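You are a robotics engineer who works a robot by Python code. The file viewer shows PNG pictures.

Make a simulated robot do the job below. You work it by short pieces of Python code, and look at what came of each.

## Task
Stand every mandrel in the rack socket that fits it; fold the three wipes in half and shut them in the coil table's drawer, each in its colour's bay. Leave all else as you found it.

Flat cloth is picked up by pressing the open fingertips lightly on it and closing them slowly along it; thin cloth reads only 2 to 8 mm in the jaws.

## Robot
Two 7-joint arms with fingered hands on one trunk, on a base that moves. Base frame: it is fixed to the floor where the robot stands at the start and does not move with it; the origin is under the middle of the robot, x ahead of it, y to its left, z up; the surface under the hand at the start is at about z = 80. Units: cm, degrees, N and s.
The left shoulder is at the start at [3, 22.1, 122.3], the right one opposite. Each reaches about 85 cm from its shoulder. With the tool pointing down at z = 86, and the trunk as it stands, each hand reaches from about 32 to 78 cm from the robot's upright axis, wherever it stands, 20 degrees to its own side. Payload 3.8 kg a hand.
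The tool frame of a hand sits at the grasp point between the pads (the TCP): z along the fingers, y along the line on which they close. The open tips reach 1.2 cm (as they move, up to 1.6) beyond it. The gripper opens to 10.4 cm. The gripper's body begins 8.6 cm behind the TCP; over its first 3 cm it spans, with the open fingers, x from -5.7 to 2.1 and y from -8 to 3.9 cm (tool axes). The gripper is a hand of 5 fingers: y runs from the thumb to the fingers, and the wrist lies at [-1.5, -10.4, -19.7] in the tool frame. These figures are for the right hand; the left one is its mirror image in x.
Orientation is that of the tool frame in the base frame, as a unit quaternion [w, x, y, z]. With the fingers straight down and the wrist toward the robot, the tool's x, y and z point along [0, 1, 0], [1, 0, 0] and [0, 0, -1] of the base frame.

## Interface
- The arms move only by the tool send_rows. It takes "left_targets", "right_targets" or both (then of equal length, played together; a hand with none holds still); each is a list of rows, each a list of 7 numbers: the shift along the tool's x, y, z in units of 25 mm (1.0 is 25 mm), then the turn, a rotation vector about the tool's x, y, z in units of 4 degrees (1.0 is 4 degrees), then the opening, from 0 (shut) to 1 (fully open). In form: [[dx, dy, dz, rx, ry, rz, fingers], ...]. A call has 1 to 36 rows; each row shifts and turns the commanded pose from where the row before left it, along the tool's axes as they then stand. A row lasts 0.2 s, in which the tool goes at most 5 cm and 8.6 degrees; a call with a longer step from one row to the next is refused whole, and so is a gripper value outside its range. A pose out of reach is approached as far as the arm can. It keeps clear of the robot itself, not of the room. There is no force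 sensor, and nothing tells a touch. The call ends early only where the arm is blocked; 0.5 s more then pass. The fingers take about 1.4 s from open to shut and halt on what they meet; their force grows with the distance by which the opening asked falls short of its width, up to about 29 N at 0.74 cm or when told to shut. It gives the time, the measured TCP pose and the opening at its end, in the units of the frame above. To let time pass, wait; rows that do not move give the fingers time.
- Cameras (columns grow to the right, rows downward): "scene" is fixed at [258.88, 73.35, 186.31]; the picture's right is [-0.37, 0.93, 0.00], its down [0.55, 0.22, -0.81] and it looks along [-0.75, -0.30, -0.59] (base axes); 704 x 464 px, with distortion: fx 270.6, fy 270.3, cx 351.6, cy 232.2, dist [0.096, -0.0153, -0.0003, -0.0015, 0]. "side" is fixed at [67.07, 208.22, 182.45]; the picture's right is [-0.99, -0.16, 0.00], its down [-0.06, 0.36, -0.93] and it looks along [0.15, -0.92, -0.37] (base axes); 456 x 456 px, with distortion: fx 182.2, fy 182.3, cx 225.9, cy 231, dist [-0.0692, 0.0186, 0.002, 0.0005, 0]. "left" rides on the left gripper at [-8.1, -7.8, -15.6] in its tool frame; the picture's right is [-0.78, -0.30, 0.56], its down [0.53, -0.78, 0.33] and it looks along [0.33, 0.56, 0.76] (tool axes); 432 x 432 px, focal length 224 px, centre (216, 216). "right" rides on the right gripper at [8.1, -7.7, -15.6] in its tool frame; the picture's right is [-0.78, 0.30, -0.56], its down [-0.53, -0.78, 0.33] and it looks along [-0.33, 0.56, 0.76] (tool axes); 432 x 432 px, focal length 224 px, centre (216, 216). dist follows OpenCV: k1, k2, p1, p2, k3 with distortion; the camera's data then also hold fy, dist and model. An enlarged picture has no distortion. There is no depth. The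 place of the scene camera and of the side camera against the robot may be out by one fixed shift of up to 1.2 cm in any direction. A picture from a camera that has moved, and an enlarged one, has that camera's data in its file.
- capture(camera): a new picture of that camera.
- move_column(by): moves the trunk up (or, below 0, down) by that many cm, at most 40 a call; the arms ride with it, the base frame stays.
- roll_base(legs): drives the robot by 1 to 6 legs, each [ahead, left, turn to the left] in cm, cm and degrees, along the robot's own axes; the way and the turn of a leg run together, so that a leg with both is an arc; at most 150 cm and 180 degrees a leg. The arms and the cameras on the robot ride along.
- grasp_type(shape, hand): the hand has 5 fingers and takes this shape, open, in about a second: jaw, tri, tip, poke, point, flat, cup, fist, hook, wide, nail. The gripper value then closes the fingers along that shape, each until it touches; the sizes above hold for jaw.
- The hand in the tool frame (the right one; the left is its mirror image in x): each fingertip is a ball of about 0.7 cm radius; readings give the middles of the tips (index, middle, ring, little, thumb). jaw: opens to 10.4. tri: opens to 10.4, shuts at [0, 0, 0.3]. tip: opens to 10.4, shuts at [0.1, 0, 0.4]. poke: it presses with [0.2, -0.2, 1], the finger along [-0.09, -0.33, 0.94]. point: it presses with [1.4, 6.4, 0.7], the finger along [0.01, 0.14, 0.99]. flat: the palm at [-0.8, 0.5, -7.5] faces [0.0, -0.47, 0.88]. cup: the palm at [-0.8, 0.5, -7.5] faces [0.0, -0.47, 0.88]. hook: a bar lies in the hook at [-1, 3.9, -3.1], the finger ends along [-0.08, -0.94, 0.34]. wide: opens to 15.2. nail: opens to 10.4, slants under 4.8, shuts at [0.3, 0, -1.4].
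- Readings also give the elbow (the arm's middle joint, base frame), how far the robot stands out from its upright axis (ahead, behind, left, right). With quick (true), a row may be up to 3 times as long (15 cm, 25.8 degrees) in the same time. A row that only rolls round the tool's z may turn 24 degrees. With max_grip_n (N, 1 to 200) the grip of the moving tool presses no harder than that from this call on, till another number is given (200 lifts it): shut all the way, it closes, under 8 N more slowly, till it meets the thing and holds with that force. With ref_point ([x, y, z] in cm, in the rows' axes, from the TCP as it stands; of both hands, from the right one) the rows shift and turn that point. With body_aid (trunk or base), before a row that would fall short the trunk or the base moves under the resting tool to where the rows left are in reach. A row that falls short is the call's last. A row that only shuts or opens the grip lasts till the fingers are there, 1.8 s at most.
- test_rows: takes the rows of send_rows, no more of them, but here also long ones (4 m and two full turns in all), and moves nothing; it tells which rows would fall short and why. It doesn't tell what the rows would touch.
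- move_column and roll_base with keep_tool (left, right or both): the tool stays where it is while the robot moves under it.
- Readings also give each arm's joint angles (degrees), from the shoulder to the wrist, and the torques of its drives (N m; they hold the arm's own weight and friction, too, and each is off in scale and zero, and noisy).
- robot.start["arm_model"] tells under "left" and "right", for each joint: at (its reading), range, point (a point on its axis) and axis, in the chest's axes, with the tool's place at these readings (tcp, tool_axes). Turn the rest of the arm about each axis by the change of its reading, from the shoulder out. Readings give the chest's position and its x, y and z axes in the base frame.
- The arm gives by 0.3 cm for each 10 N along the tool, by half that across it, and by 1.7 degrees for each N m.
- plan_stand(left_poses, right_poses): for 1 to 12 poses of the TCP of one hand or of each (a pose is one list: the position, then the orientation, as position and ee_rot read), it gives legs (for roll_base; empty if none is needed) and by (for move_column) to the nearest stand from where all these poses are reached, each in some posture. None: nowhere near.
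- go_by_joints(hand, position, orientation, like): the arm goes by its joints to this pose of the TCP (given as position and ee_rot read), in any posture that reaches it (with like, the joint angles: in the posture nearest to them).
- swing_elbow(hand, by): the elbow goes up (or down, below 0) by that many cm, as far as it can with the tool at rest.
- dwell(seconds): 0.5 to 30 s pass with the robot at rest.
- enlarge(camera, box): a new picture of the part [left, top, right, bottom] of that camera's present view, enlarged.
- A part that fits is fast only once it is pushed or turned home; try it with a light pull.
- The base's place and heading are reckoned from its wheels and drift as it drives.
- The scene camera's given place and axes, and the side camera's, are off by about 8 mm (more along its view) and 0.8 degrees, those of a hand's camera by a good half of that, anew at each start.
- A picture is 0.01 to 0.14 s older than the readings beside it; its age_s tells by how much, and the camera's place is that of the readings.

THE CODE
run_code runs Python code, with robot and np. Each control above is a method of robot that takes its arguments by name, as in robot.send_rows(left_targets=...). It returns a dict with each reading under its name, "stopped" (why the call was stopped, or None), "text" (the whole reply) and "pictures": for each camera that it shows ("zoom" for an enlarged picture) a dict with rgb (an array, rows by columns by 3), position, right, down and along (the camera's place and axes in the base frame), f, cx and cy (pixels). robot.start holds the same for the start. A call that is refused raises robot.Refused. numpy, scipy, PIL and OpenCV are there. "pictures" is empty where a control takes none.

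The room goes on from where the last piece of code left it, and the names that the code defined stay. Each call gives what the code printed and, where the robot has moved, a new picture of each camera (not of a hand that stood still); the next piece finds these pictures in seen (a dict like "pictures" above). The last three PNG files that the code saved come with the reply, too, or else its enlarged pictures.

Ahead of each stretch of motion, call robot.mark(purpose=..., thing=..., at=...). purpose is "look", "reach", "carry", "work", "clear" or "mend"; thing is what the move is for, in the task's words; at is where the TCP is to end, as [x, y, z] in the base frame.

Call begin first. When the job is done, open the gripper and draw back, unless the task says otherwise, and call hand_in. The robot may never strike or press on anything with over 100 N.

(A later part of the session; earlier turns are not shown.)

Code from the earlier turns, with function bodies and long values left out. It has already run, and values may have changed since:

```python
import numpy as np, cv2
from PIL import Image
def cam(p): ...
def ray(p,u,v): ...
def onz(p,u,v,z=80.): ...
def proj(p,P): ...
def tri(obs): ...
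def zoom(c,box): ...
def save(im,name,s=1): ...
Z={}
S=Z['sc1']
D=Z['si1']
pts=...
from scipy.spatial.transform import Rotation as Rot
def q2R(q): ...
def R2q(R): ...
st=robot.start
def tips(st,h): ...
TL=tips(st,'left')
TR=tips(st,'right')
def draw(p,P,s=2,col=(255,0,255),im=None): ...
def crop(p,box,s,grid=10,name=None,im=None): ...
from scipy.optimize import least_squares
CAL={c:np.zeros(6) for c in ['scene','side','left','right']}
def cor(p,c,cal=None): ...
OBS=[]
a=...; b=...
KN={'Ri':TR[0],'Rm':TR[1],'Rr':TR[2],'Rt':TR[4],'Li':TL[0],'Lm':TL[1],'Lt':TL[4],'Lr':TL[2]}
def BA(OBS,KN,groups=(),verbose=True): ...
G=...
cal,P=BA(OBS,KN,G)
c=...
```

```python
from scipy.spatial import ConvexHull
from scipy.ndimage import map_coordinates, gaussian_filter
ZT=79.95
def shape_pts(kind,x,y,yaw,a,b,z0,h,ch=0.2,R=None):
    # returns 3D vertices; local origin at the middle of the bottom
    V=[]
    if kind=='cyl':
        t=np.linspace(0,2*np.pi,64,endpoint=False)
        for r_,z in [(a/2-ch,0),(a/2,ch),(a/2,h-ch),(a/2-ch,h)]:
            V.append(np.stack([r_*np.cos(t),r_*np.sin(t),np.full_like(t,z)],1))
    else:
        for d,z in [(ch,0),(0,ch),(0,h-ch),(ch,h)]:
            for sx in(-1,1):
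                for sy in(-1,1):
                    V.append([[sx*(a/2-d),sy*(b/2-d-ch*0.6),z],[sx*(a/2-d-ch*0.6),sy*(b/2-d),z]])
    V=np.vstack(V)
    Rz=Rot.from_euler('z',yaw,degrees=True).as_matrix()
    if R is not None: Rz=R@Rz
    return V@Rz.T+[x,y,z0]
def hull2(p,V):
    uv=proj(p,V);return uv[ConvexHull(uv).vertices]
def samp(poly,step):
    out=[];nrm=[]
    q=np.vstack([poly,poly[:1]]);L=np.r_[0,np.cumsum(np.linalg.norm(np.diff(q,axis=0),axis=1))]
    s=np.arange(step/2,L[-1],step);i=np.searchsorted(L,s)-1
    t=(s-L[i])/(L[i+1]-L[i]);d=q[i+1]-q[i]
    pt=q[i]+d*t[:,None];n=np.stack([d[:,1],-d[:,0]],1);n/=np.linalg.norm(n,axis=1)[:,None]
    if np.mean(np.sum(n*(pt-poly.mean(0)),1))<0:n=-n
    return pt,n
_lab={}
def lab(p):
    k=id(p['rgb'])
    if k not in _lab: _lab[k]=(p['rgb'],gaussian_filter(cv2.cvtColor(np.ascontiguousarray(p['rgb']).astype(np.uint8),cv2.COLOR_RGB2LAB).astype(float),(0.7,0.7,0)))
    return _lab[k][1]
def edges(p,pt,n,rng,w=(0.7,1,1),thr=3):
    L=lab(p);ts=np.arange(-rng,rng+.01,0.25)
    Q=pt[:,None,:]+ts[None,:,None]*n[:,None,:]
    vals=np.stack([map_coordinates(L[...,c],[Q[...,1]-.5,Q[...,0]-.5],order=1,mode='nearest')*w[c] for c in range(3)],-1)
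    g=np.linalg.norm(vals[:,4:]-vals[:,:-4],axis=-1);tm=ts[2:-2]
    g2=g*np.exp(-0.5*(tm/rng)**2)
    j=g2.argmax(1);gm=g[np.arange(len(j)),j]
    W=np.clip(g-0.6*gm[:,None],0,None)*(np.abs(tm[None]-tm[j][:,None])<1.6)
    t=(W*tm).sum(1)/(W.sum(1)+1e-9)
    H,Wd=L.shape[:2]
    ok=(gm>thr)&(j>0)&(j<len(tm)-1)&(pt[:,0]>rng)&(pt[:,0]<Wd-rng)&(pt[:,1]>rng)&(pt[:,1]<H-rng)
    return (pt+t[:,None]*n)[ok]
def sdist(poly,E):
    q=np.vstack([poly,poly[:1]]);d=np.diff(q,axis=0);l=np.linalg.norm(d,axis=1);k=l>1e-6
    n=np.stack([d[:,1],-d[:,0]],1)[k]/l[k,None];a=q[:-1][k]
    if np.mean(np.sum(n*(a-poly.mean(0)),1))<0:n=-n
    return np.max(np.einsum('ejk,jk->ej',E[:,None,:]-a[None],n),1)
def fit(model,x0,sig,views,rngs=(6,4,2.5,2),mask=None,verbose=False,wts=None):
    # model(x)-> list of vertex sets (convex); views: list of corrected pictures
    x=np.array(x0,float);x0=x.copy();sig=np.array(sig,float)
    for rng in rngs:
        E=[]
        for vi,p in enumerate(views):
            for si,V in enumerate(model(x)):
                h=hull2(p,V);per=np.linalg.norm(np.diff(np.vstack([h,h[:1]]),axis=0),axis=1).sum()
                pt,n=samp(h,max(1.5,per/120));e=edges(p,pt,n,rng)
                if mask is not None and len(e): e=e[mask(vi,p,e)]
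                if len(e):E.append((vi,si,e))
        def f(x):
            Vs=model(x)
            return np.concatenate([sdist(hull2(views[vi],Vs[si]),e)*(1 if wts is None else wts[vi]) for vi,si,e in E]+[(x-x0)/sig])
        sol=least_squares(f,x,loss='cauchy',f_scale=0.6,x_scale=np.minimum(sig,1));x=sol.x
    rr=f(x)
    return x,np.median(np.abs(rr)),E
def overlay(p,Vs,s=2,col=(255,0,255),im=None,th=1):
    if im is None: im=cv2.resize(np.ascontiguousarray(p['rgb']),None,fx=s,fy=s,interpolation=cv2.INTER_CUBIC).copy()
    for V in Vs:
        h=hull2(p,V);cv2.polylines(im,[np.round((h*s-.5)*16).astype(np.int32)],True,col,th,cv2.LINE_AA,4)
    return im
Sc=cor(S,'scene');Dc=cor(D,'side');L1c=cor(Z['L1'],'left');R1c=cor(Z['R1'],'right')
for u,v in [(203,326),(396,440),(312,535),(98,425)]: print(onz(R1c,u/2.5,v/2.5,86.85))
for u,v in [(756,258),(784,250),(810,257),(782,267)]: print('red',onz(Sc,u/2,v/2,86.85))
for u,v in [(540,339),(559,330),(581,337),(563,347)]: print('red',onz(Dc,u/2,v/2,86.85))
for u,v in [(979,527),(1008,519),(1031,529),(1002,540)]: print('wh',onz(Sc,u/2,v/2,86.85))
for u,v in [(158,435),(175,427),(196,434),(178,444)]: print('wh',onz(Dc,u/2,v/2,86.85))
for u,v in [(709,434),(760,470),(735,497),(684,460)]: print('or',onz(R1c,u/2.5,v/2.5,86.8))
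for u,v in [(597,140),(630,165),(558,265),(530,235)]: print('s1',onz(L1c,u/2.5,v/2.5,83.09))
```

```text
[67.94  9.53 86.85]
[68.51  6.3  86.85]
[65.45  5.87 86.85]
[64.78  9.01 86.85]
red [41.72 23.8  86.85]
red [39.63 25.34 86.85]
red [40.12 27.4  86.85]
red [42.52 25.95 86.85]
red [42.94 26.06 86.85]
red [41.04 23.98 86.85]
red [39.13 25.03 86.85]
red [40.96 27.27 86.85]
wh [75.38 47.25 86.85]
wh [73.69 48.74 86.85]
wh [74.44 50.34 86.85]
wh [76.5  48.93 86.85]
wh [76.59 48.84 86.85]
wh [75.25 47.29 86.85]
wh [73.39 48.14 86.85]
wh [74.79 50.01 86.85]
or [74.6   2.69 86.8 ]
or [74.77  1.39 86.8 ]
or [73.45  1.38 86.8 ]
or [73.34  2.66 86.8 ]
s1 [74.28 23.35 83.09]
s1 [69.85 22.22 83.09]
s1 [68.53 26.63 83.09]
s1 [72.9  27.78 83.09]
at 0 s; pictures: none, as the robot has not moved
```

```python
def zat(c,P3,half=None):
    base=cor(seen_all[c],c);u,v=proj(base,P3)[0];H,W=base['rgb'].shape[:2]
    hw=(W/12 if half is None else half);hh=hw*H/W
    u=np.clip(u,hw,W-hw);v=np.clip(v,hh,H-hh)
    z=zoom(c,[int(u-hw),int(v-hh),int(u-hw)+int(np.ceil(2*hw)),int(v-hh)+int(np.ceil(2*hh))])
    return z
seen_all=dict(robot.start['pictures'])
M={ # kind,x,y,yaw,a,b
'purple':['cyl',41.5,-12.9,0,3.9,3.9],'whiteC':['cyl',69.75,-3.76,0,3.4,3.4],'blueC':['cyl',85.54,8.32,0,2.8,2.8],'yellowC':['cyl',53.5,25.93,0,2.3,2.3],'redC':['cyl',80.33,1.07,0,1.7,1.7],
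'yellowS':['box',66.6,7.7,10,3.5,3.5],'redS':['box',41.1,25.64,55,2.9,2.9],'whiteS':['box',75.04,48.76,55,2.5,2.5],'blueS':['box',44.48,65.3,15,2.0,2.0],'orangeS':['box',74.04,2.02,5,1.5,1.5]}
ZM={}
for k in ['whiteC','blueC','redC','orangeS']: ZM[k]=('right',zat('right',[M[k][1],M[k][2],83.5],40))
ZM['yellowS']=('right',zat('right',[66.6,7.7,83.8],54))
ZM['yellowC']=('left',zat('left',[53.5,25.93,83.5],36))
ZM['whiteS']=('left',zat('left',[75.04,48.76,83.5],36))
tiles=[];FM={}
for k,m in M.items():
    views=[Sc,Dc]+([cor(ZM[k][1],ZM[k][0])] if k in ZM else [])
    mod=lambda x,m=m:[shape_pts(m[0],x[0],x[1],x[2],x[3],x[3],x[4],x[5]-x[4],0.22)]
    x,rs,E=fit(mod,[m[1],m[2],m[3],m[4],ZT,86.9],[1,1,30,1,.3,.3],views,rngs=(4,3,2.5,2))
    print(k,x,round(rs,2));FM[k]=x
    row=[]
    for p in views:
        h=hull2(p,mod(x)[0]);c=h.mean(0);R_=np.ptp(h,axis=0).max()*0.62;s=200/(2*R_)
        im=overlay(p,mod(x),s);im=cv2.getRectSubPix(im,(200,200),(float(c[0]*s),float(c[1]*s)));row.append(im)
    while len(row)<3: row.append(np.zeros_like(row[0]))
    tiles.append(np.vstack(row))
save(np.hstack(tiles[:5]),'a.png',1.4);save(np.hstack(tiles[5:]),'b.png',1.4)
```

```text
purple [ 41.36 -12.93  -0.45   4.09  79.83  86.91] 0.13
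whiteC [ 69.73  -3.78 -11.09   3.6   80.08  86.94] 0.25
blueC [85.5   8.3  -0.73  2.97 79.88 87.02] 0.25
yellowC [53.58 25.94  5.13  2.41 79.98 86.95] 0.19
redC [80.25  1.08  0.46  1.78 80.03 86.95] 0.25
yellowS [66.63  7.64  9.13  3.54 80.01 87.03] 0.29
redS [41.03 25.74 54.81  2.98 79.89 86.94] 0.07
whiteS [75.14 48.85 52.54  2.52 80.01 87.01] 0.3
blueS [44.43 65.41  5.8   2.02 79.94 87.01] 0.12
orangeS [74.02  1.97  3.19  1.56 80.02 86.99] 0.18
at 0 s; pictures: a.png, b.png
```

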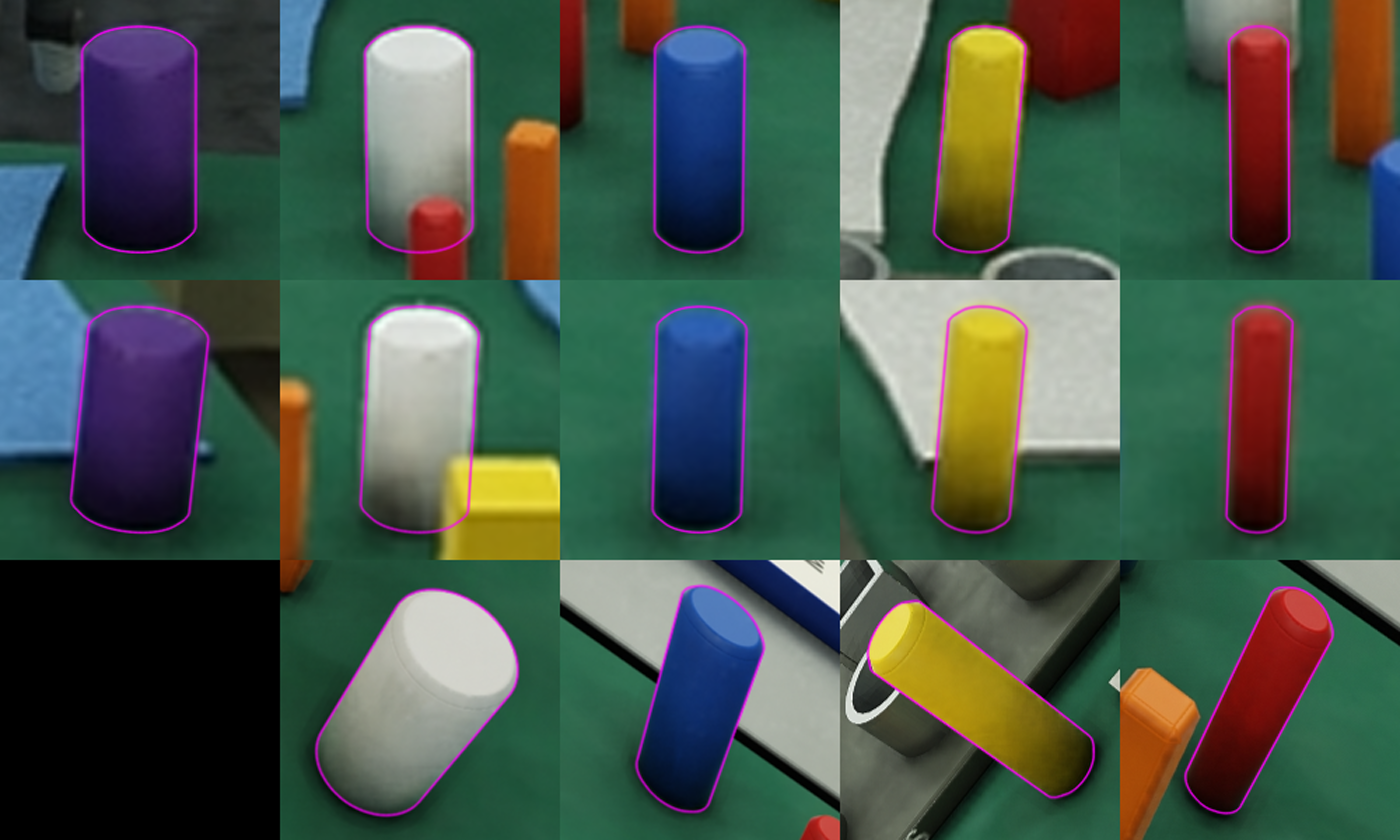

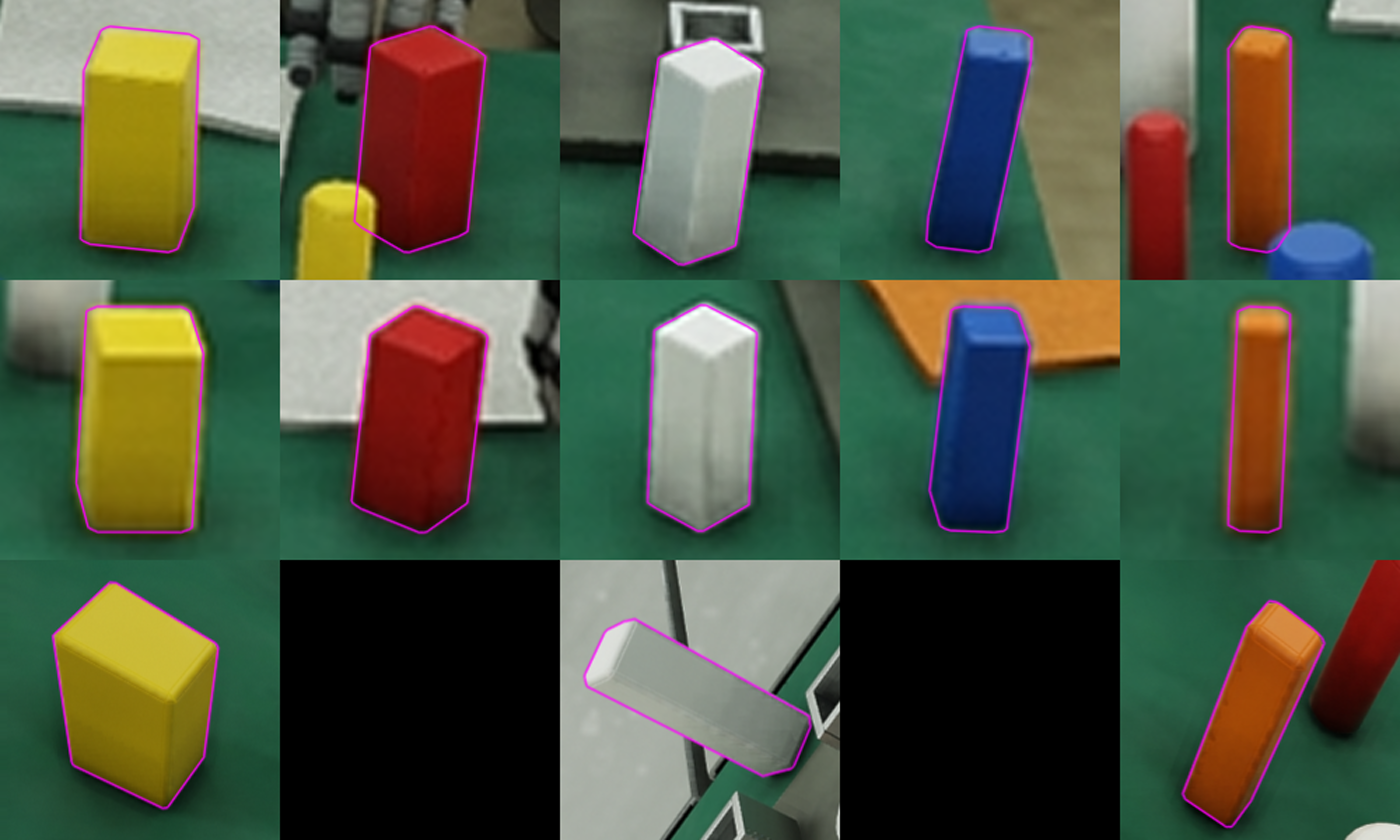

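```python
def ring(kind,x,y,z,yaw,a):
    if kind=='r':
        t=np.linspace(0,2*np.pi,48,endpoint=False);V=np.stack([a/2*np.cos(t),a/2*np.sin(t),0*t],1)
    else: V=np.array([[1,1,0],[1,-1,0],[-1,-1,0],[-1,1,0]])*a/2.
    return V@Rot.from_euler('z',yaw,degrees=True).as_matrix().T+[x,y,z]
ZS={}
for k in ['r1','r3','r4','r5','s1','s2','s3','s4','s5']: ZS[k]=zat('left',P[k],36)
tiles=[];FS={}
sz={'r':[4.2,3.6,3.0,2.4,1.8],'s':[3.5,3.0,2.5,2.0,1.5]}
for k in [f'{a}{i}' for a in 'rs' for i in range(1,6)]:
    views=[Sc,Dc]+([cor(ZS[k],'left')] if k in ZS else [])
    a0=sz[k[0]][int(k[1])-1]
    mod=lambda x,k=k:[ring(k[0],x[0],x[1],x[2],x[3],x[4]),ring(k[0],x[0],x[1],x[2],x[3],x[5])]
    x,rs,E=fit(mod,[*P[k],13.7,a0+.3,a0+1.1],[.3,.3,.1,3,1,1],views,rngs=(2,2,2))
    print(k,x,round(rs,2));FS[k]=x
    row=[]
    for p in views:
        h=hull2(p,mod(x)[1]);c=h.mean(0);R_=np.ptp(h,axis=0).max()*0.7;s=200/(2*R_)
        im=overlay(p,mod(x),s);im=cv2.getRectSubPix(im,(200,200),(float(c[0]*s),float(c[1]*s)));row.append(im)
    while len(row)<3: row.append(np.zeros_like(row[0]))
    tiles.append(np.vstack(row))
save(np.hstack(tiles[:5]),'a.png',1.4);save(np.hstack(tiles[5:]),'b.png',1.4);save(ZS['r1'],'c.png',2)
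```

```text
r1 [63.45 23.03 83.16 12.8   4.37  5.25] 0.23
r2 [61.55 30.59 83.14 13.6   3.62  4.71] 0.14
r3 [59.72 38.09 83.16 13.26  3.16  4.03] 0.16
r4 [57.87 45.61 83.15 13.44  2.55  3.43] 0.15
r5 [56.03 53.12 83.14 13.5   1.95  2.82] 0.14
s1 [71.12 24.89 83.05 13.87  3.85  4.6 ] 0.35
s2 [69.37 32.46 83.14 14.02  3.3   4.11] 0.39
s3 [67.51 40.01 83.14 13.93  2.73  3.68] 0.3
s4 [65.62 47.48 83.15 13.95  2.24  3.14] 0.38
s5 [63.8  55.02 83.13 13.94  1.72  2.66] 0.29
at 0 s; pictures: a.png, b.png, c.png
```

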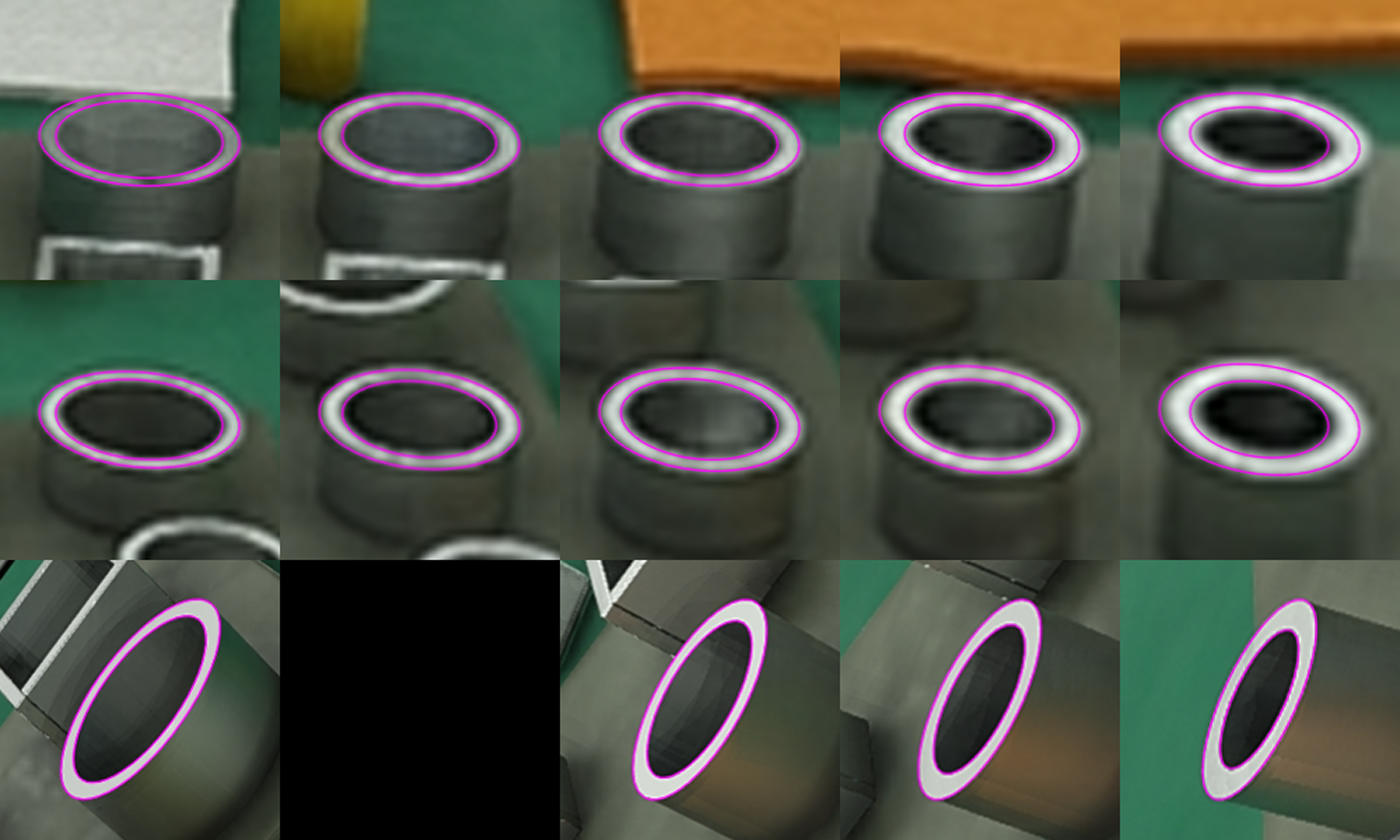

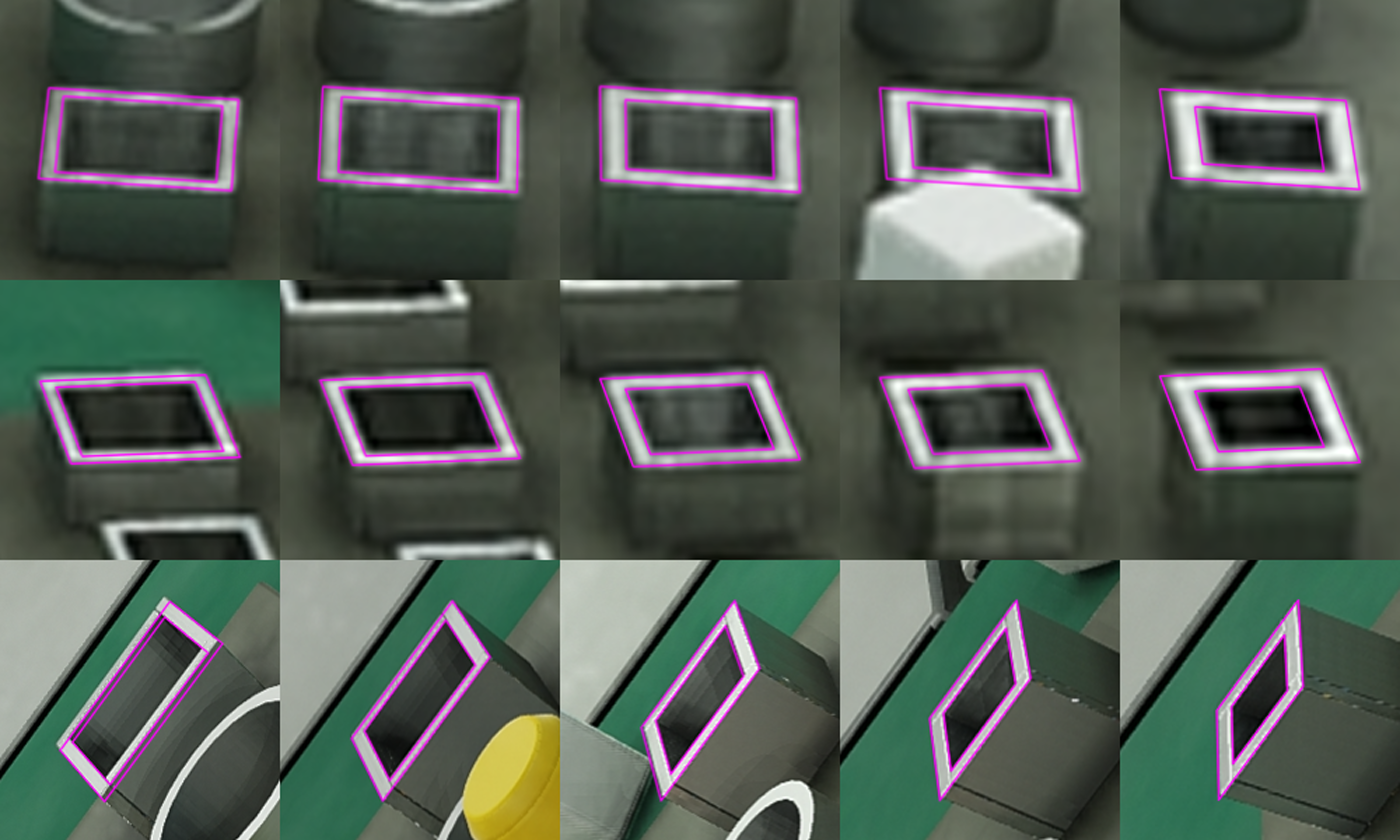

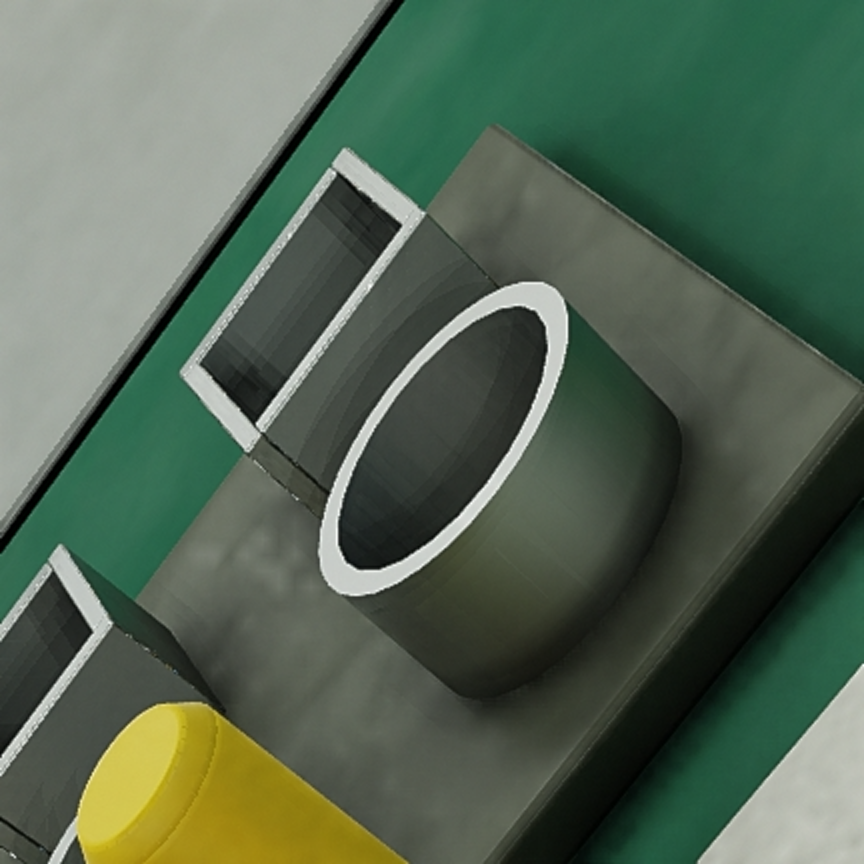

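```python
TH=13.8
Rt=Rot.from_euler('z',TH,degrees=True).as_matrix()
def tuv(P_): return np.array(P_)@Rt
L2c=cor(Z['L2'],'left')
for u,v in [(62,755),(400,455),(863,55)]: print('edge',tuv(onz(L2c,u/2,v/2,80)))
for u,v in [(10,110),(481,98),(160,703)]: print('corner',tuv(onz(Dc,u/2,v/2,80)))
print('corner',tuv(onz(Sc,1315/2,287/2,80)))
S0c=cor(Z['sc0'],'scene')
for u,v in [(90,156),(8,296),(679,338),(130,163),(104,216),(246,169),(230,222)]: print('sc0',tuv(onz(S0c,u,v,80.2)))
for k in ['wh_nr','wh_nl','wh_fl','wh_fr','or_nr','or_nl','or_fl','or_fr','bl_nl','bl_fl']: print(k,tuv(P[k]))
for k in FM: print(k,tuv([FM[k][0],FM[k][1],80]))
for k in FS: print(k,tuv(FS[k][:3]))
def Rdown(yaw): # tool y along heading yaw
    c,s=np.cos(np.radians(yaw)),np.sin(np.radians(yaw))
    return np.array([[-s,c,0],[c,s,0],[0,0,-1.]]).T
def pose(x,y,z,yaw): return [x,y,z]+list(R2q(Rdown(yaw)))
ps=[pose(85.5,8.3,85.5,0),pose(80.25,1.1,85.5,-10),pose(75.1,48.85,85.5,52),pose(63.8,55,92,14),pose(44.4,65.4,85.5,6),pose(41,25.7,85.5,55)]
print(robot.plan_stand(left_poses=ps))
print(robot.plan_stand(left_poses=ps[:1]))
print(robot.plan_stand(left_poses=ps[1:2]))
print(robot.plan_stand(left_poses=ps[2:3]))
Z['si2']=zoom('side',[270,210,380,320]);save(Z['si2'],'a.png',2)
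```

```text
edge [29.98 15.09 80.  ]
edge [30.    6.28 80.  ]
edge [29.9 -3.4 80. ]
corner [ 90.3  -59.81  80.  ]
corner [ 30.3  -59.31  80.  ]
corner [89.9  55.87 80.  ]
corner [30.46 55.77 80.  ]
sc0 [ 30.56 -60.25  80.2 ]
sc0 [ 91.26 -59.72  80.2 ]
sc0 [90.1  55.63 80.2 ]
sc0 [ 32.99 -50.89  80.2 ]
sc0 [ 58.36 -50.41  80.2 ]
sc0 [ 32.75 -25.9   80.2 ]
sc0 [ 57.67 -25.43  80.2 ]
wh_nr [ 32.64 -13.72  80.39]
wh_nl [33.9 11.  80.4]
wh_fl [58.96  9.44 80.44]
wh_fr [ 57.81 -15.33  80.42]
or_nr [33.55 21.34 80.41]
or_nl [32.69 46.09 80.46]
or_fl [57.84 46.6  80.49]
or_fr [58.78 21.8  80.38]
bl_nl [ 32.88 -25.85  80.38]
bl_fl [ 58.11 -25.69  80.44]
purple [ 37.08 -22.43  80.  ]
whiteC [ 66.81 -20.3   80.  ]
blueC [ 85.01 -12.34  80.  ]
yellowC [58.22 12.41 80.  ]
redC [ 78.2  -18.09  80.  ]
yellowS [66.53 -8.48 80.  ]
redS [45.99 15.21 80.  ]
whiteS [84.62 29.51 80.  ]
blueS [58.75 52.92 80.  ]
orangeS [ 72.36 -15.74  80.  ]
r1 [67.11  7.23 83.16]
r2 [67.07 15.02 83.14]
r3 [67.08 22.75 83.16]
r4 [67.08 30.49 83.15]
r5 [67.08 38.23 83.14]
s1 [75.    7.21 83.05]
s2 [75.11 14.98 83.14]
s3 [75.1  22.75 83.14]
s4 [75.05 30.46 83.15]
s5 [75.08 38.21 83.13]
{'stopped': None, 'text': 'legs: None\nby: None', 'legs': None, 'by': None, 'pictures': {}}
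{'stopped': None, 'text': 'legs: [[7.5, -7.5, 0.0], [0.0, 0.0, -30.0]]\nby: -20.0', 'legs': [[7.5, -7.5, 0.0], [0.0, 0.0, -30.0]], 'by': -20.0, 'pictures': {}}
{'stopped': None, 'text': 'legs: [[7.5, -7.5, 0.0], [0.0, 0.0, -15.0]]\nby: -20.0', 'legs': [[7.5, -7.5, 0.0], [0.0, 0.0, -15.0]], 'by': -20.0, 'pictures': {}}
{'stopped': None, 'text': 'legs: [[0.0, 15.0, 0.0], [0.0, 0.0, -30.0]]\nby: -20.0', 'legs': [[0.0, 15.0, 0.0], [0.0, 0.0, -30.0]], 'by': -20.0, 'pictures': {}}
at 0 s; pictures: scene, side, a.png
```

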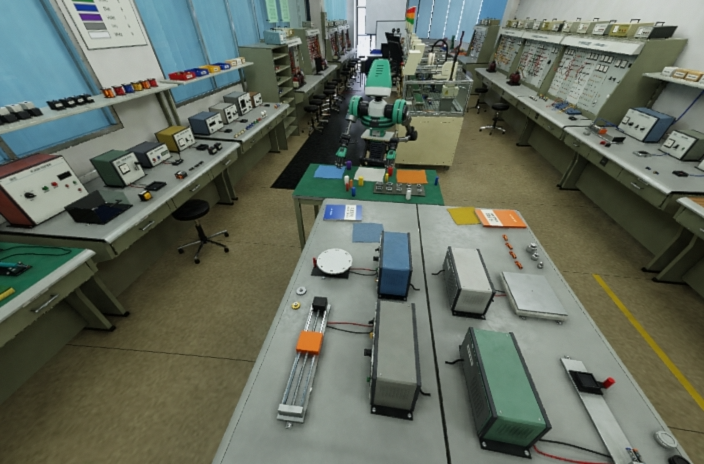

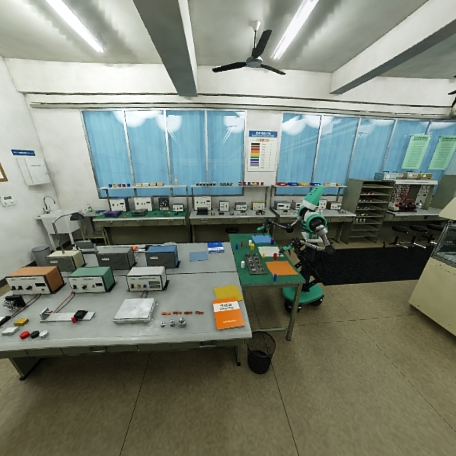

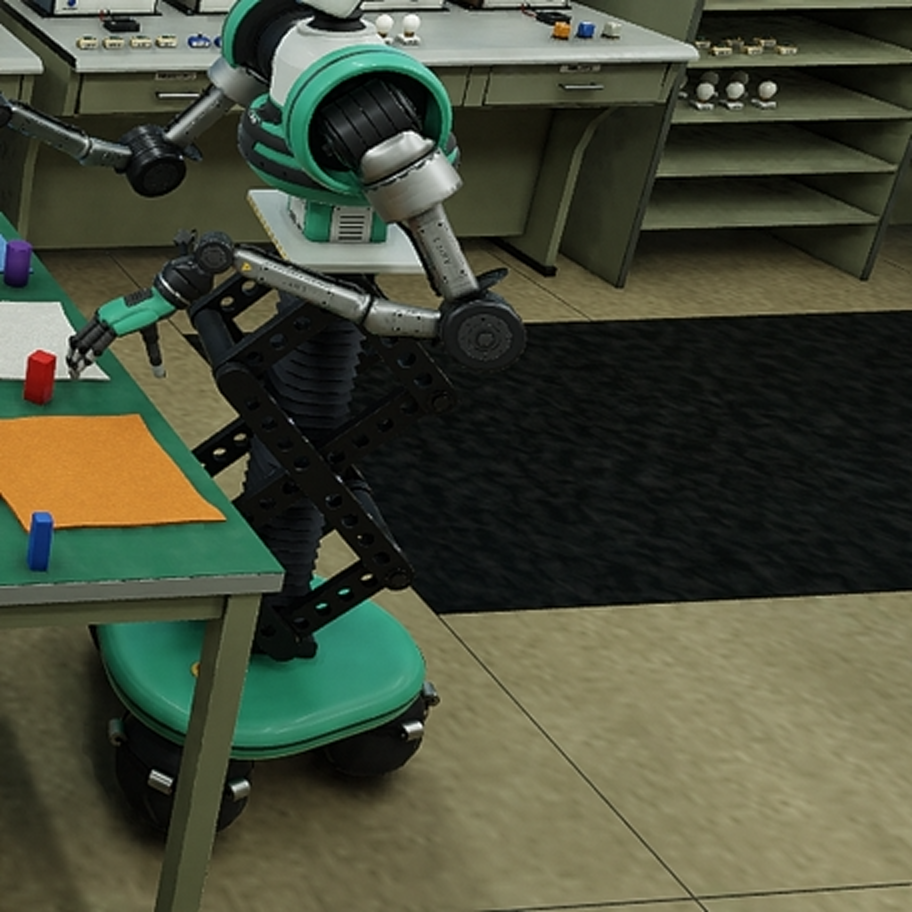

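```python
D2=cor(Z['si2'],'side')
for n,a,b in [('kneeL',(700,185),(232,380)),('kneeR',(430,148),(205,312))]:
    print(n,tri([(Sc,a[0]/2,a[1]/2),(D2,b[0]/2,b[1]/2)]))
def ony(p,u,v,y):
    o,d=ray(p,u,v);return o+d*(y-o[1])/d[1]
for n,b in [('front up',(232,380)),('rear up',(440,402)),('cross',(318,490)),('rear low',(398,578)),('base',(288,640)),('plateFL',(283,260)),('plateRL',(422,265))]: print(n,ony(D2,b[0]/2,b[1]/2,12))
# handle
def onu(p,u,v,U):
    o,d=ray(p,u,v);o=tuv(o);d=tuv(d);return o+d*(U-o[0])/d[0]
for U in (30,30.5,31,32): print(U,'post base',onu(L2c,592/2,435/2,U),'bottom',onu(L2c,560/2,497/2,U),'top',onu(L2c,420/2,488/2,U),'label',onu(L2c,546/2,415/2,U))
for z in (74,73,72,71): print(z,'post',tuv(onz(L2c,592/2,435/2,z)),'bar end',tuv(onz(L2c,672/2,533/2,z)),tuv(onz(L2c,863/2,378/2,z)))
AM=robot.start['arm_model']
def fk(h,q,full=False):
    m=AM[h];R=np.eye(3);t=np.zeros(3);J=[]
    for i in range(7):
        ax=R@np.array(m['axis'][i]);pt=R@np.array(m['point'][i])+t;J.append((ax,pt))
        Ri=Rot.from_rotvec(ax/np.linalg.norm(ax)*np.radians(q[i]-m['at'][i])).as_matrix()
        R=Ri@R;t=Ri@(t-pt)+pt
    p=R@np.array(m['tcp'])+t;Rr=R@np.array(m['tool_axes']).T
    return (p,Rr,J) if full else (p,Rr)
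def ik(h,p,R,q0,chest,marg=3,it=80):
    cp,cR=chest;pt=cR.T@(np.array(p)-cp);Rt_=cR.T@R
    lo=np.array(AM[h]['range'])[:,0]+marg;hi=np.array(AM[h]['range'])[:,1]-marg;lo[3]=12
    q=np.clip(np.array(q0,float),lo,hi)
    for k in range(it):
        pp,RR,J=fk(h,q,True)
        e=np.r_[pt-pp,20*Rot.from_matrix(Rt_@RR.T).as_rotvec()]
        if np.linalg.norm(e)<0.02:break
        Jm=np.array([np.r_[np.cross(a,pp-b),20*a] for a,b in J]).T
        w=np.ones(7)
        for _ in range(2):
            Jw=Jm*w;dq=w*np.degrees(Jw.T@np.linalg.solve(Jw@Jw.T+2*np.eye(6),e))
            w=np.where(((q<=lo+1e-6)&(dq<0))|((q>=hi-1e-6)&(dq>0)),0,w)
        dq*=min(1,15/max(np.abs(dq).max(),1e-9));q=np.clip(q+dq,lo,hi)
    return q,np.linalg.norm(e)
def chest_of(st): return np.array(st['chest position']),np.array(st['chest axes']).T
ch=chest_of(robot.start)
p_,R_=fk('left',robot.start['left_joint angles']);print(ch[0]+ch[1]@p_)
for x in (66,68,70,72,74):
    q,e=ik('left',[x,22,85.5],Rdown(0),[34,8,-22,92,-5,-82,-22],ch);print(x,q,round(e,2))
```

```text
kneeL (array([11.28, 11.71, 78.18]), [np.float64(0.2565248476335045), np.float64(0.25652484763350064)])
kneeR (array([ 10.65, -12.02,  77.59]), [np.float64(0.19328052810416396), np.float64(0.19328052810416393)])
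front up [11.41 12.   78.06]
rear up [-17.79  12.    77.14]
cross [-3.67 12.   60.38]
rear low [-17.78  12.    45.9 ]
base [-3.82 12.   32.16]
plateFL [ 7.34 12.   98.09]
plateRL [-11.22  12.    98.74]
30 post base [30.    2.41 70.68] bottom [30.    3.69 67.21] top [30.    6.4  77.41] label [30.    3.41 75.21]
30.5 post base [30.5   1.99 68.09] bottom [30.5   3.38 64.31] top [30.5   6.34 75.44] label [30.5   3.07 73.03]
31 post base [31.    1.57 65.5 ] bottom [31.    3.08 61.4 ] top [31.    6.28 73.46] label [31.    2.74 70.85]
32 post base [32.    0.73 60.32] bottom [32.    2.47 55.58] top [32.    6.16 69.51] label [32.    2.08 66.5 ]
74 post [29.36  2.95 74.  ] bar end [27.01  3.52 74.  ] [27.03 -1.04 74.  ]
73 post [29.55  2.79 73.  ] bar end [27.11  3.38 73.  ] [27.13 -1.36 73.  ]
72 post [29.75  2.63 72.  ] bar end [27.21  3.24 72.  ] [27.23 -1.68 72.  ]
71 post [29.94  2.47 71.  ] bar end [27.31  3.1  71.  ] [27.33 -2.   71.  ]
[29.99 20.68 83.2 ]
66 [ 41.01   2.17  -0.54  66.07   2.37 -66.14  -0.41] 0.01
68 [ 46.03   1.99  -0.58  57.85   2.28 -62.94  -0.63] 0.0
70 [ 51.87   1.89  -0.79  47.98   2.34 -58.91  -0.78] 0.0
72 [ 59.6    1.75  -1.06  34.42   2.49 -53.09  -1.04] 0.0
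74 [ 71.77   1.49  -2.02  12.     3.3  -41.96  -1.4 ] 0.49
at 0 s; pictures: none, as the robot has not moved
```

```python
from scipy.spatial.transform import Slerp
ST=robot.start
CMD={h:[np.array(ST[h+'_position'],float),q2R(ST[h+'_ee_rot']),1.0] for h in('left','right')}
CMD['left'][1]=Rdown(0);CMD['right'][1]=Rdown(0)
def meas(h,st=None):
    st=ST if st is None else st
    return np.array(st[h+'_position'],float),q2R(st[h+'_ee_rot'])
def sync(h):
    p,R=meas(h);CMD[h][0]=p;CMD[h][1]=R
def WP(p=None,R=None,g=None,v=20.,r=3.): return dict(p=p,R=R,g=g,v=v,r=r)
def dense(start,wps):
    Ps=[np.array(start[0],float)];Rs=[start[1]];Gs=[start[2]];Vs=[];rs=[]
    for w in wps:
        Ps.append(Ps[-1] if w['p'] is None else np.array(w['p'],float));Rs.append(Rs[-1] if w['R'] is None else w['R']);Gs.append(Gs[-1] if w['g'] is None else w['g']);Vs.append(w['v']);rs.append(w['r'])
    ref=Rot.from_matrix(Rs[len(Rs)//2])
    X=np.array([np.r_[p,np.degrees((ref.inv()*Rot.from_matrix(R)).as_rotvec())*0.55,g*12] for p,R,g in zip(Ps,Rs,Gs)])
    def ln(d): return max(np.linalg.norm(d[:3]),np.linalg.norm(d[3:6]),abs(d[6])*2)
    L=[max(ln(X[i+1]-X[i]),1e-6) for i in range(len(X)-1)]
    out=[X[0]];vo=[Vs[0]];cur=X[0]
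    for i in range(len(L)):
        last=i==len(L)-1
        rr=0 if last else min(rs[i],L[i]*0.5,L[i+1]*0.5)
        end=X[i+1]-(X[i+1]-X[i])*rr/L[i]
        n=max(1,int(ln(end-cur)/0.1))
        for t in np.linspace(0,1,n+1)[1:]: out.append(cur+(end-cur)*t);vo.append(Vs[i])
        cur=end
        if rr>0:
            nx=X[i+1]+(X[i+2]-X[i+1])*rr/L[i+1];n=max(2,int(2*rr/0.1))
            for t in np.linspace(0,1,n+1)[1:]: out.append((1-t)**2*end+2*t*(1-t)*X[i+1]+t*t*nx);vo.append(Vs[i]*(1-t)+Vs[i+1]*t)
            cur=nx
        elif not last: vo[-1]=min(vo[-1],2.)
    out=np.array(out);vo=np.array(vo,float)
    ds=np.array([max(ln(d),1e-6) for d in np.diff(out,axis=0)])
    vo[0]=min(vo[0],3);vo[-1]=min(vo[-1],2);acc=35.
    for i in range(1,len(vo)): vo[i]=min(vo[i],np.sqrt(vo[i-1]**2+2*acc*ds[i-1]))
    for i in range(len(vo)-2,-1,-1): vo[i]=min(vo[i],np.sqrt(vo[i+1]**2+2*acc*ds[i]))
    T=np.r_[0,np.cumsum(ds/((vo[1:]+vo[:-1])/2))]
    return out,T,ref
def plan(h,wps,n=None,start=None):
    out,T,ref=dense(CMD[h] if start is None else start,wps)
    if n is None: n=max(1,int(np.ceil(T[-1]/0.2)))
    ts=np.linspace(0,T[-1],n+1)[1:]
    X=np.stack([np.interp(ts,T,out[:,j]) for j in range(7)],1)
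    return [(x[:3],(ref*Rot.from_rotvec(np.radians(x[3:6]/0.55))).as_matrix(),float(np.clip(x[6]/12,0,1))) for x in X]
def torows(h,path,start=None):
    p,R,_=CMD[h] if start is None else start;rows=[]
    for p2,R2,g in path:
        rows.append([float(a) for a in np.r_[R.T@(p2-p)/2.5,np.degrees(Rot.from_matrix(R.T@R2).as_rotvec())/4,g]]);p,R=p2,R2
    return rows
def upd(r):
    global ST
    ST=r
    for k,v in r.get('pictures',{}).items(): seen_all[k]=v
    return r
def status(hs=('left',)):
    for h in hs:
        p,R=meas(h);print(h,'p',p,'err',p-CMD[h][0],'rot err',np.degrees(Rot.from_matrix(R@CMD[h][1].T).as_rotvec()),'w',ST[h+'_gripper_width'],'q',ST[h+'_joint angles'])
    print('t',ST['time'],'stopped',ST['stopped'],'base',ST['robot x, y, heading'],'chest',ST['chest position'])
def run(L=None,R=None,test=False,**kw):
    paths={h:list(p) for h,p in(('left',L),('right',R)) if p is not None}
    n=max(len(p) for p in paths.values())
    for h,p in paths.items(): p+= [p[-1]]*(n-len(p))
    if test:
        r=robot.test_rows(**{h+'_targets':torows(h,p)[:36] for h,p in paths.items()});print(r['text']);return r
    k=int(np.ceil(n/36));m=int(np.ceil(n/k))
    for i in range(0,n,m):
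        r=upd(robot.send_rows(**{h+'_targets':torows(h,p[i:i+m]) for h,p in paths.items()},**kw))
        for h,p in paths.items(): CMD[h]=list(p[min(i+m,n)-1])
        if r['stopped']:
            print('STOPPED',r['text']);break
    return r
def hold(h,g,n=1,start=None):
    p,R,_=CMD[h] if start is None else start;return [(p,R,g)]*n
robot.mark(purpose='reach',thing='purple round mandrel',at=[41.4,-12.9,85.3])
r=upd(robot.grasp_type(shape='tri',hand='left'));print(r['text'])
```

```text
time: 0.9
left_position: [29.91, 20.75, 83.32]
left_ee_rot: [0.0, 0.707, 0.707, 0.0]
left_gripper_width: 10.22
left_shape: tri
left_fingertips: [[-0.81, 5.82, 0.37], [0.92, 5.85, 0.42], [2.52, -0.82, -5.17], [3.66, -0.89, -5.58], [0.04, -5.96, 0.18]]
left_joint angles: [-34.3, 18.6, -3.4, 143.3, 1.5, -67.3, 18.2]
left_joint torques: [0.72, 2.2, 1.12, 5.64, -0.12, 0.9, -0.03]
left_elbow: [-11.74, 31.19, 98.59]
right_position: [58.6, -11.46, 91.12]
right_ee_rot: [-0.001, 0.707, 0.707, -0.001]
right_gripper_width: 10.35
right_shape: jaw
right_fingertips: [[0.55, 5.73, 0.34], [-1.13, 5.92, 0.39], [-2.77, 5.85, -0.06], [-4.24, 5.68, -1.94], [-0.03, -5.94, 0.17]]
right_joint angles: [34.4, 8.3, -22.7, 92.0, 5.1, -82.7, 22.9]
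right_joint torques: [15.35, -0.02, 4.4, 7.39, -0.27, 0.72, -0.19]
right_elbow: [19.83, -25.35, 98.6]
trunk travel left (down, up): [-29.7, 16.0]
robot x, y, heading: [-0.09, 0.05, 0.1]
stands out: [66.1, 31.7, 37.5, 31.7]
chest position: [-1.0, -0.02, 122.38]
chest axes: [[0.9976, 0.0, -0.0685], [0.0, 1.0, 0.0], [0.0685, 0.0, 0.9976]]
at 1 s; pictures: scene, side
```

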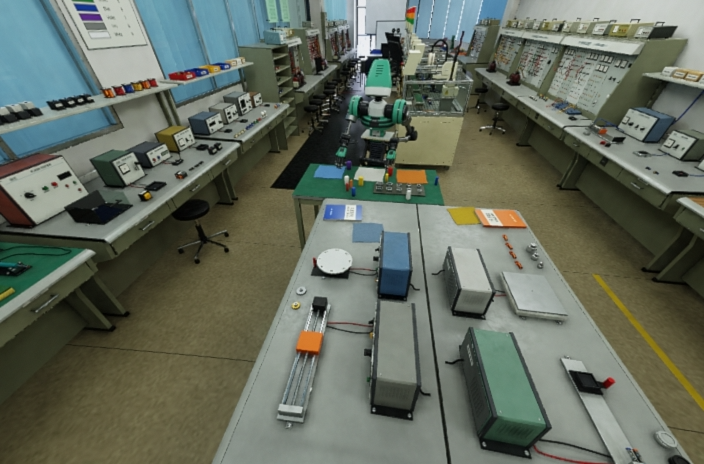

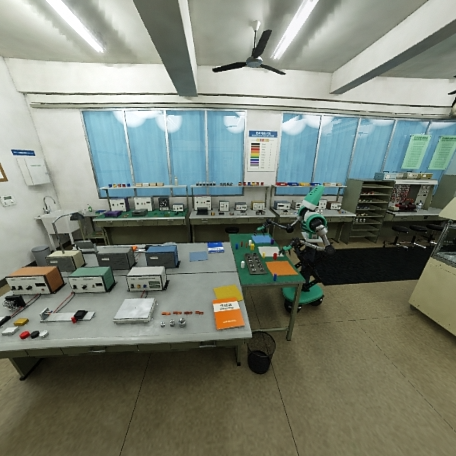

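```python
Lp=plan('left',[WP([30.5,18,91.5],Rdown(-3),0.9,v=15,r=5),WP([41.36,-12.93,91.5],Rdown(-25),0.66,v=18)])
Rp=plan('right',[WP([55,-19,95],Rdown(-3),v=20,r=5),WP([38,-40,96],Rdown(-10),v=21)])
print(len(Lp),len(Rp))
r=run(Lp,Rp,test=True)
```

```text
14 11
left hand would fall short: row 1, 2, 3, 4 (row 1: joint 4 at its end (1 is at the shoulder); short by 0.7 cm and 0.0 degrees; another posture of the arm reaches the last pose; with body_aid the robot looks for a place from which the rows are in reach)
left fingertips at the last pose, as now bent (base frame): [[46.3, -16.1, 91.2], [47.1, -14.6, 91.1], [41.7, -10.3, 96.6], [42.1, -9.3, 97.1], [36.1, -10.5, 91.3]]
right fingertips at the last pose, as now bent (base frame): [[43.7, -40.4, 95.7], [43.5, -42.1, 95.6], [43.2, -43.7, 96.0], [42.8, -45.2, 97.9], [32.1, -38.9, 95.8]]
at 1 s; pictures: scene, side
```

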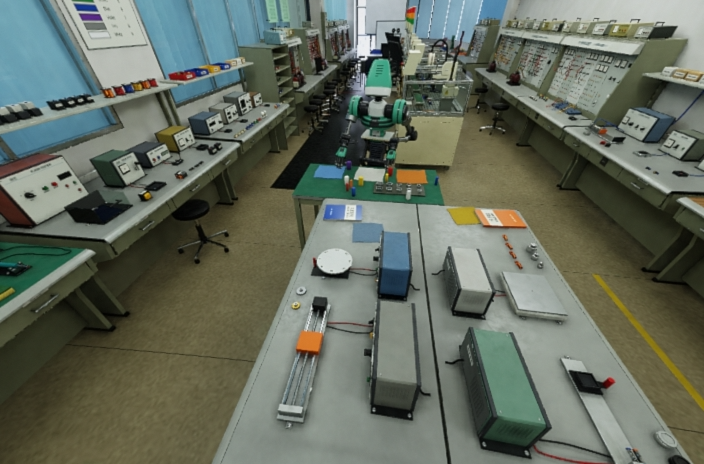

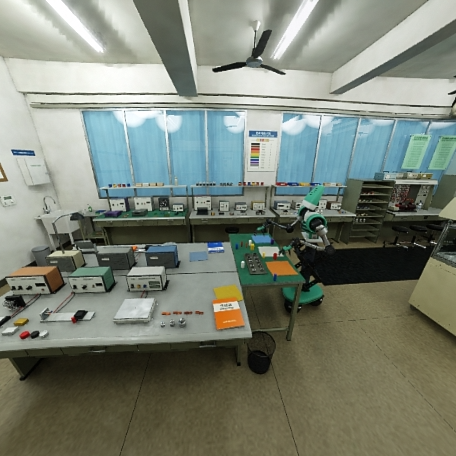

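```python
Lp=plan('left',[WP([35,9,86],Rdown(-8),0.9,v=18,r=6),WP([40,-4,91.5],Rdown(-20),0.72,v=18,r=5),WP([41.36,-12.93,91.5],Rdown(-25),0.66,v=18)])
r=run(Lp,Rp,test=True)
if 'would fall short' not in r['text']:
    run(Lp,Rp);status(('left','right'));print(ST['left_fingertips'])
```

```text
every row is in reach
left fingertips at the last pose, as now bent (base frame): [[46.3, -16.2, 91.2], [47.1, -14.7, 91.1], [41.7, -10.4, 96.6], [42.1, -9.3, 97.1], [36.1, -10.5, 91.3]]
right fingertips at the last pose, as now bent (base frame): [[43.7, -40.4, 95.7], [43.5, -42.1, 95.6], [43.2, -43.7, 96.0], [42.8, -45.2, 97.9], [32.1, -38.9, 95.8]]
left p [ 41.4  -13.07  91.67] err [ 0.04 -0.14  0.17] rot err [ 0.25  0.03 -0.16] w 6.72 q [35.2, 0.6, -56.5, 103.5, 5.9, -89.1, 36.2]
right p [ 38.11 -40.05  95.95] err [ 0.11 -0.05 -0.05] rot err [-0.03 -0.32  0.18] w 10.35 q [-10.3, 31.0, 30.3, 132.1, 36.1, -89.2, 9.3]
t 4.0 stopped None base [-0.09, 0.05, 0.1] chest [-1.0, -0.03, 122.36]
[[-0.77, 4.09, 0.39], [0.79, 4.1, 0.31], [2.52, -0.64, -5.45], [3.67, -0.78, -6.13], [0.09, -4.26, 0.32]]
at 4 s; pictures: scene, right, left, side
```

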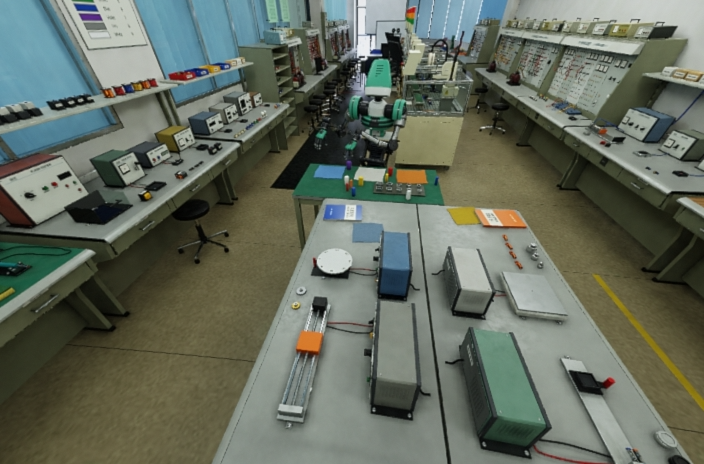

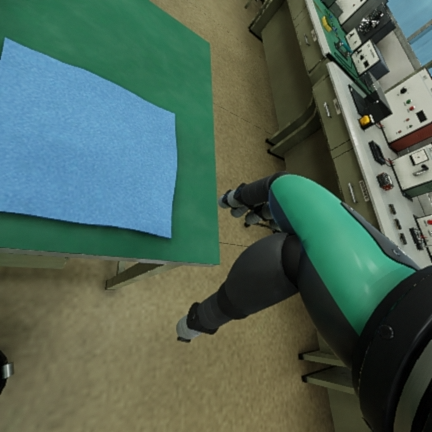

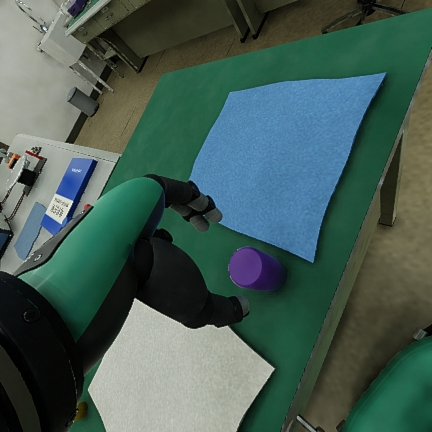

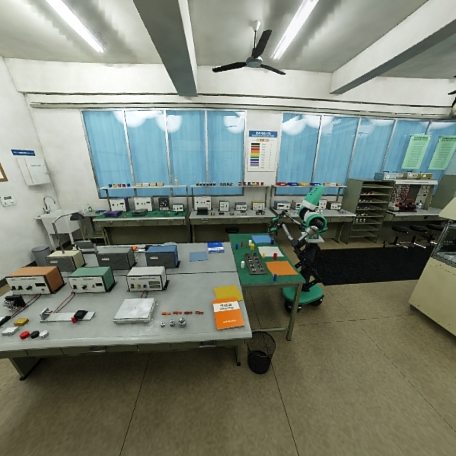

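```python
SZ={'purple':4.2,'whiteC':3.6,'blueC':3.0,'yellowC':2.4,'redC':1.8,'yellowS':3.5,'redS':3.0,'whiteS':2.5,'blueS':2.0,'orangeS':1.5}
KIND={k:M[k][0] for k in M}
SOCK={'purple':'r1','whiteC':'r2','blueC':'r3','yellowC':'r4','redC':'r5','yellowS':'s1','redS':'s2','whiteS':'s3','blueS':'s4','orangeS':'s5'}
def tile(p,Vs,n=300,f=0.65):
    h=np.vstack([hull2(p,V) for V in Vs]);c=(h.max(0)+h.min(0))/2;R_=np.ptp(h,axis=0).max()*f;s=min(n/(2*R_),6)
    return cv2.getRectSubPix(overlay(p,Vs,s),(n,n),(float(c[0]*s),float(c[1]*s)))
zp=zat('left',[41.36,-12.93,84],42)
zpc=cor(zp,'left')
mod=lambda x:[shape_pts('cyl',x[0],x[1],0,x[2],x[2],80,7,x[3])]
x,rs,E=fit(mod,[41.36,-12.93,4.2,.22],[1,1,.3,.2],[zpc],rngs=(14,8,4,2.5));print(x,rs)
save(tile(zpc,mod(x),700),'a.png')
Z['L3']=seen_all['left'];Z['R3']=seen_all['right'];ST3=ST
cs={'bl_nl':P['bl_nl'],'bl_nr':Rt@[32.9,-50.9,80.4],'bl_fr':Rt@[58.1,-50.5,80.4],'wh_nr':P['wh_nr'],'t_nr':Rt@[30.2,-59.6,80],'t_fr':Rt@[90.2,-59.6,80],'bl_fl':P['bl_fl']}
CZ={};rows=[]
for c in('left','right'):
    row=[]
    for k,p3 in cs.items():
        z=zat(c,p3,36);CZ[c,k]=z;u,v=proj(cor(z,c),p3)[0]
        if 0<u<432 and 0<v<432:
            im=cv2.getRectSubPix(z['rgb'],(100,100),(float(u-.5),float(v-.5)));im=cv2.resize(im,None,fx=2.2,fy=2.2,interpolation=cv2.INTER_CUBIC);cv2.drawMarker(im,(110,110),(255,0,255),0,12,1)
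        else: im=np.zeros((220,220,3),np.uint8)
        row.append(im)
    rows.append(np.hstack(row))
save(np.vstack(rows),'b.png')
```

```text
[ 41.36 -12.93   4.2    0.22] 0.0
at 4 s; pictures: a.png, b.png
```

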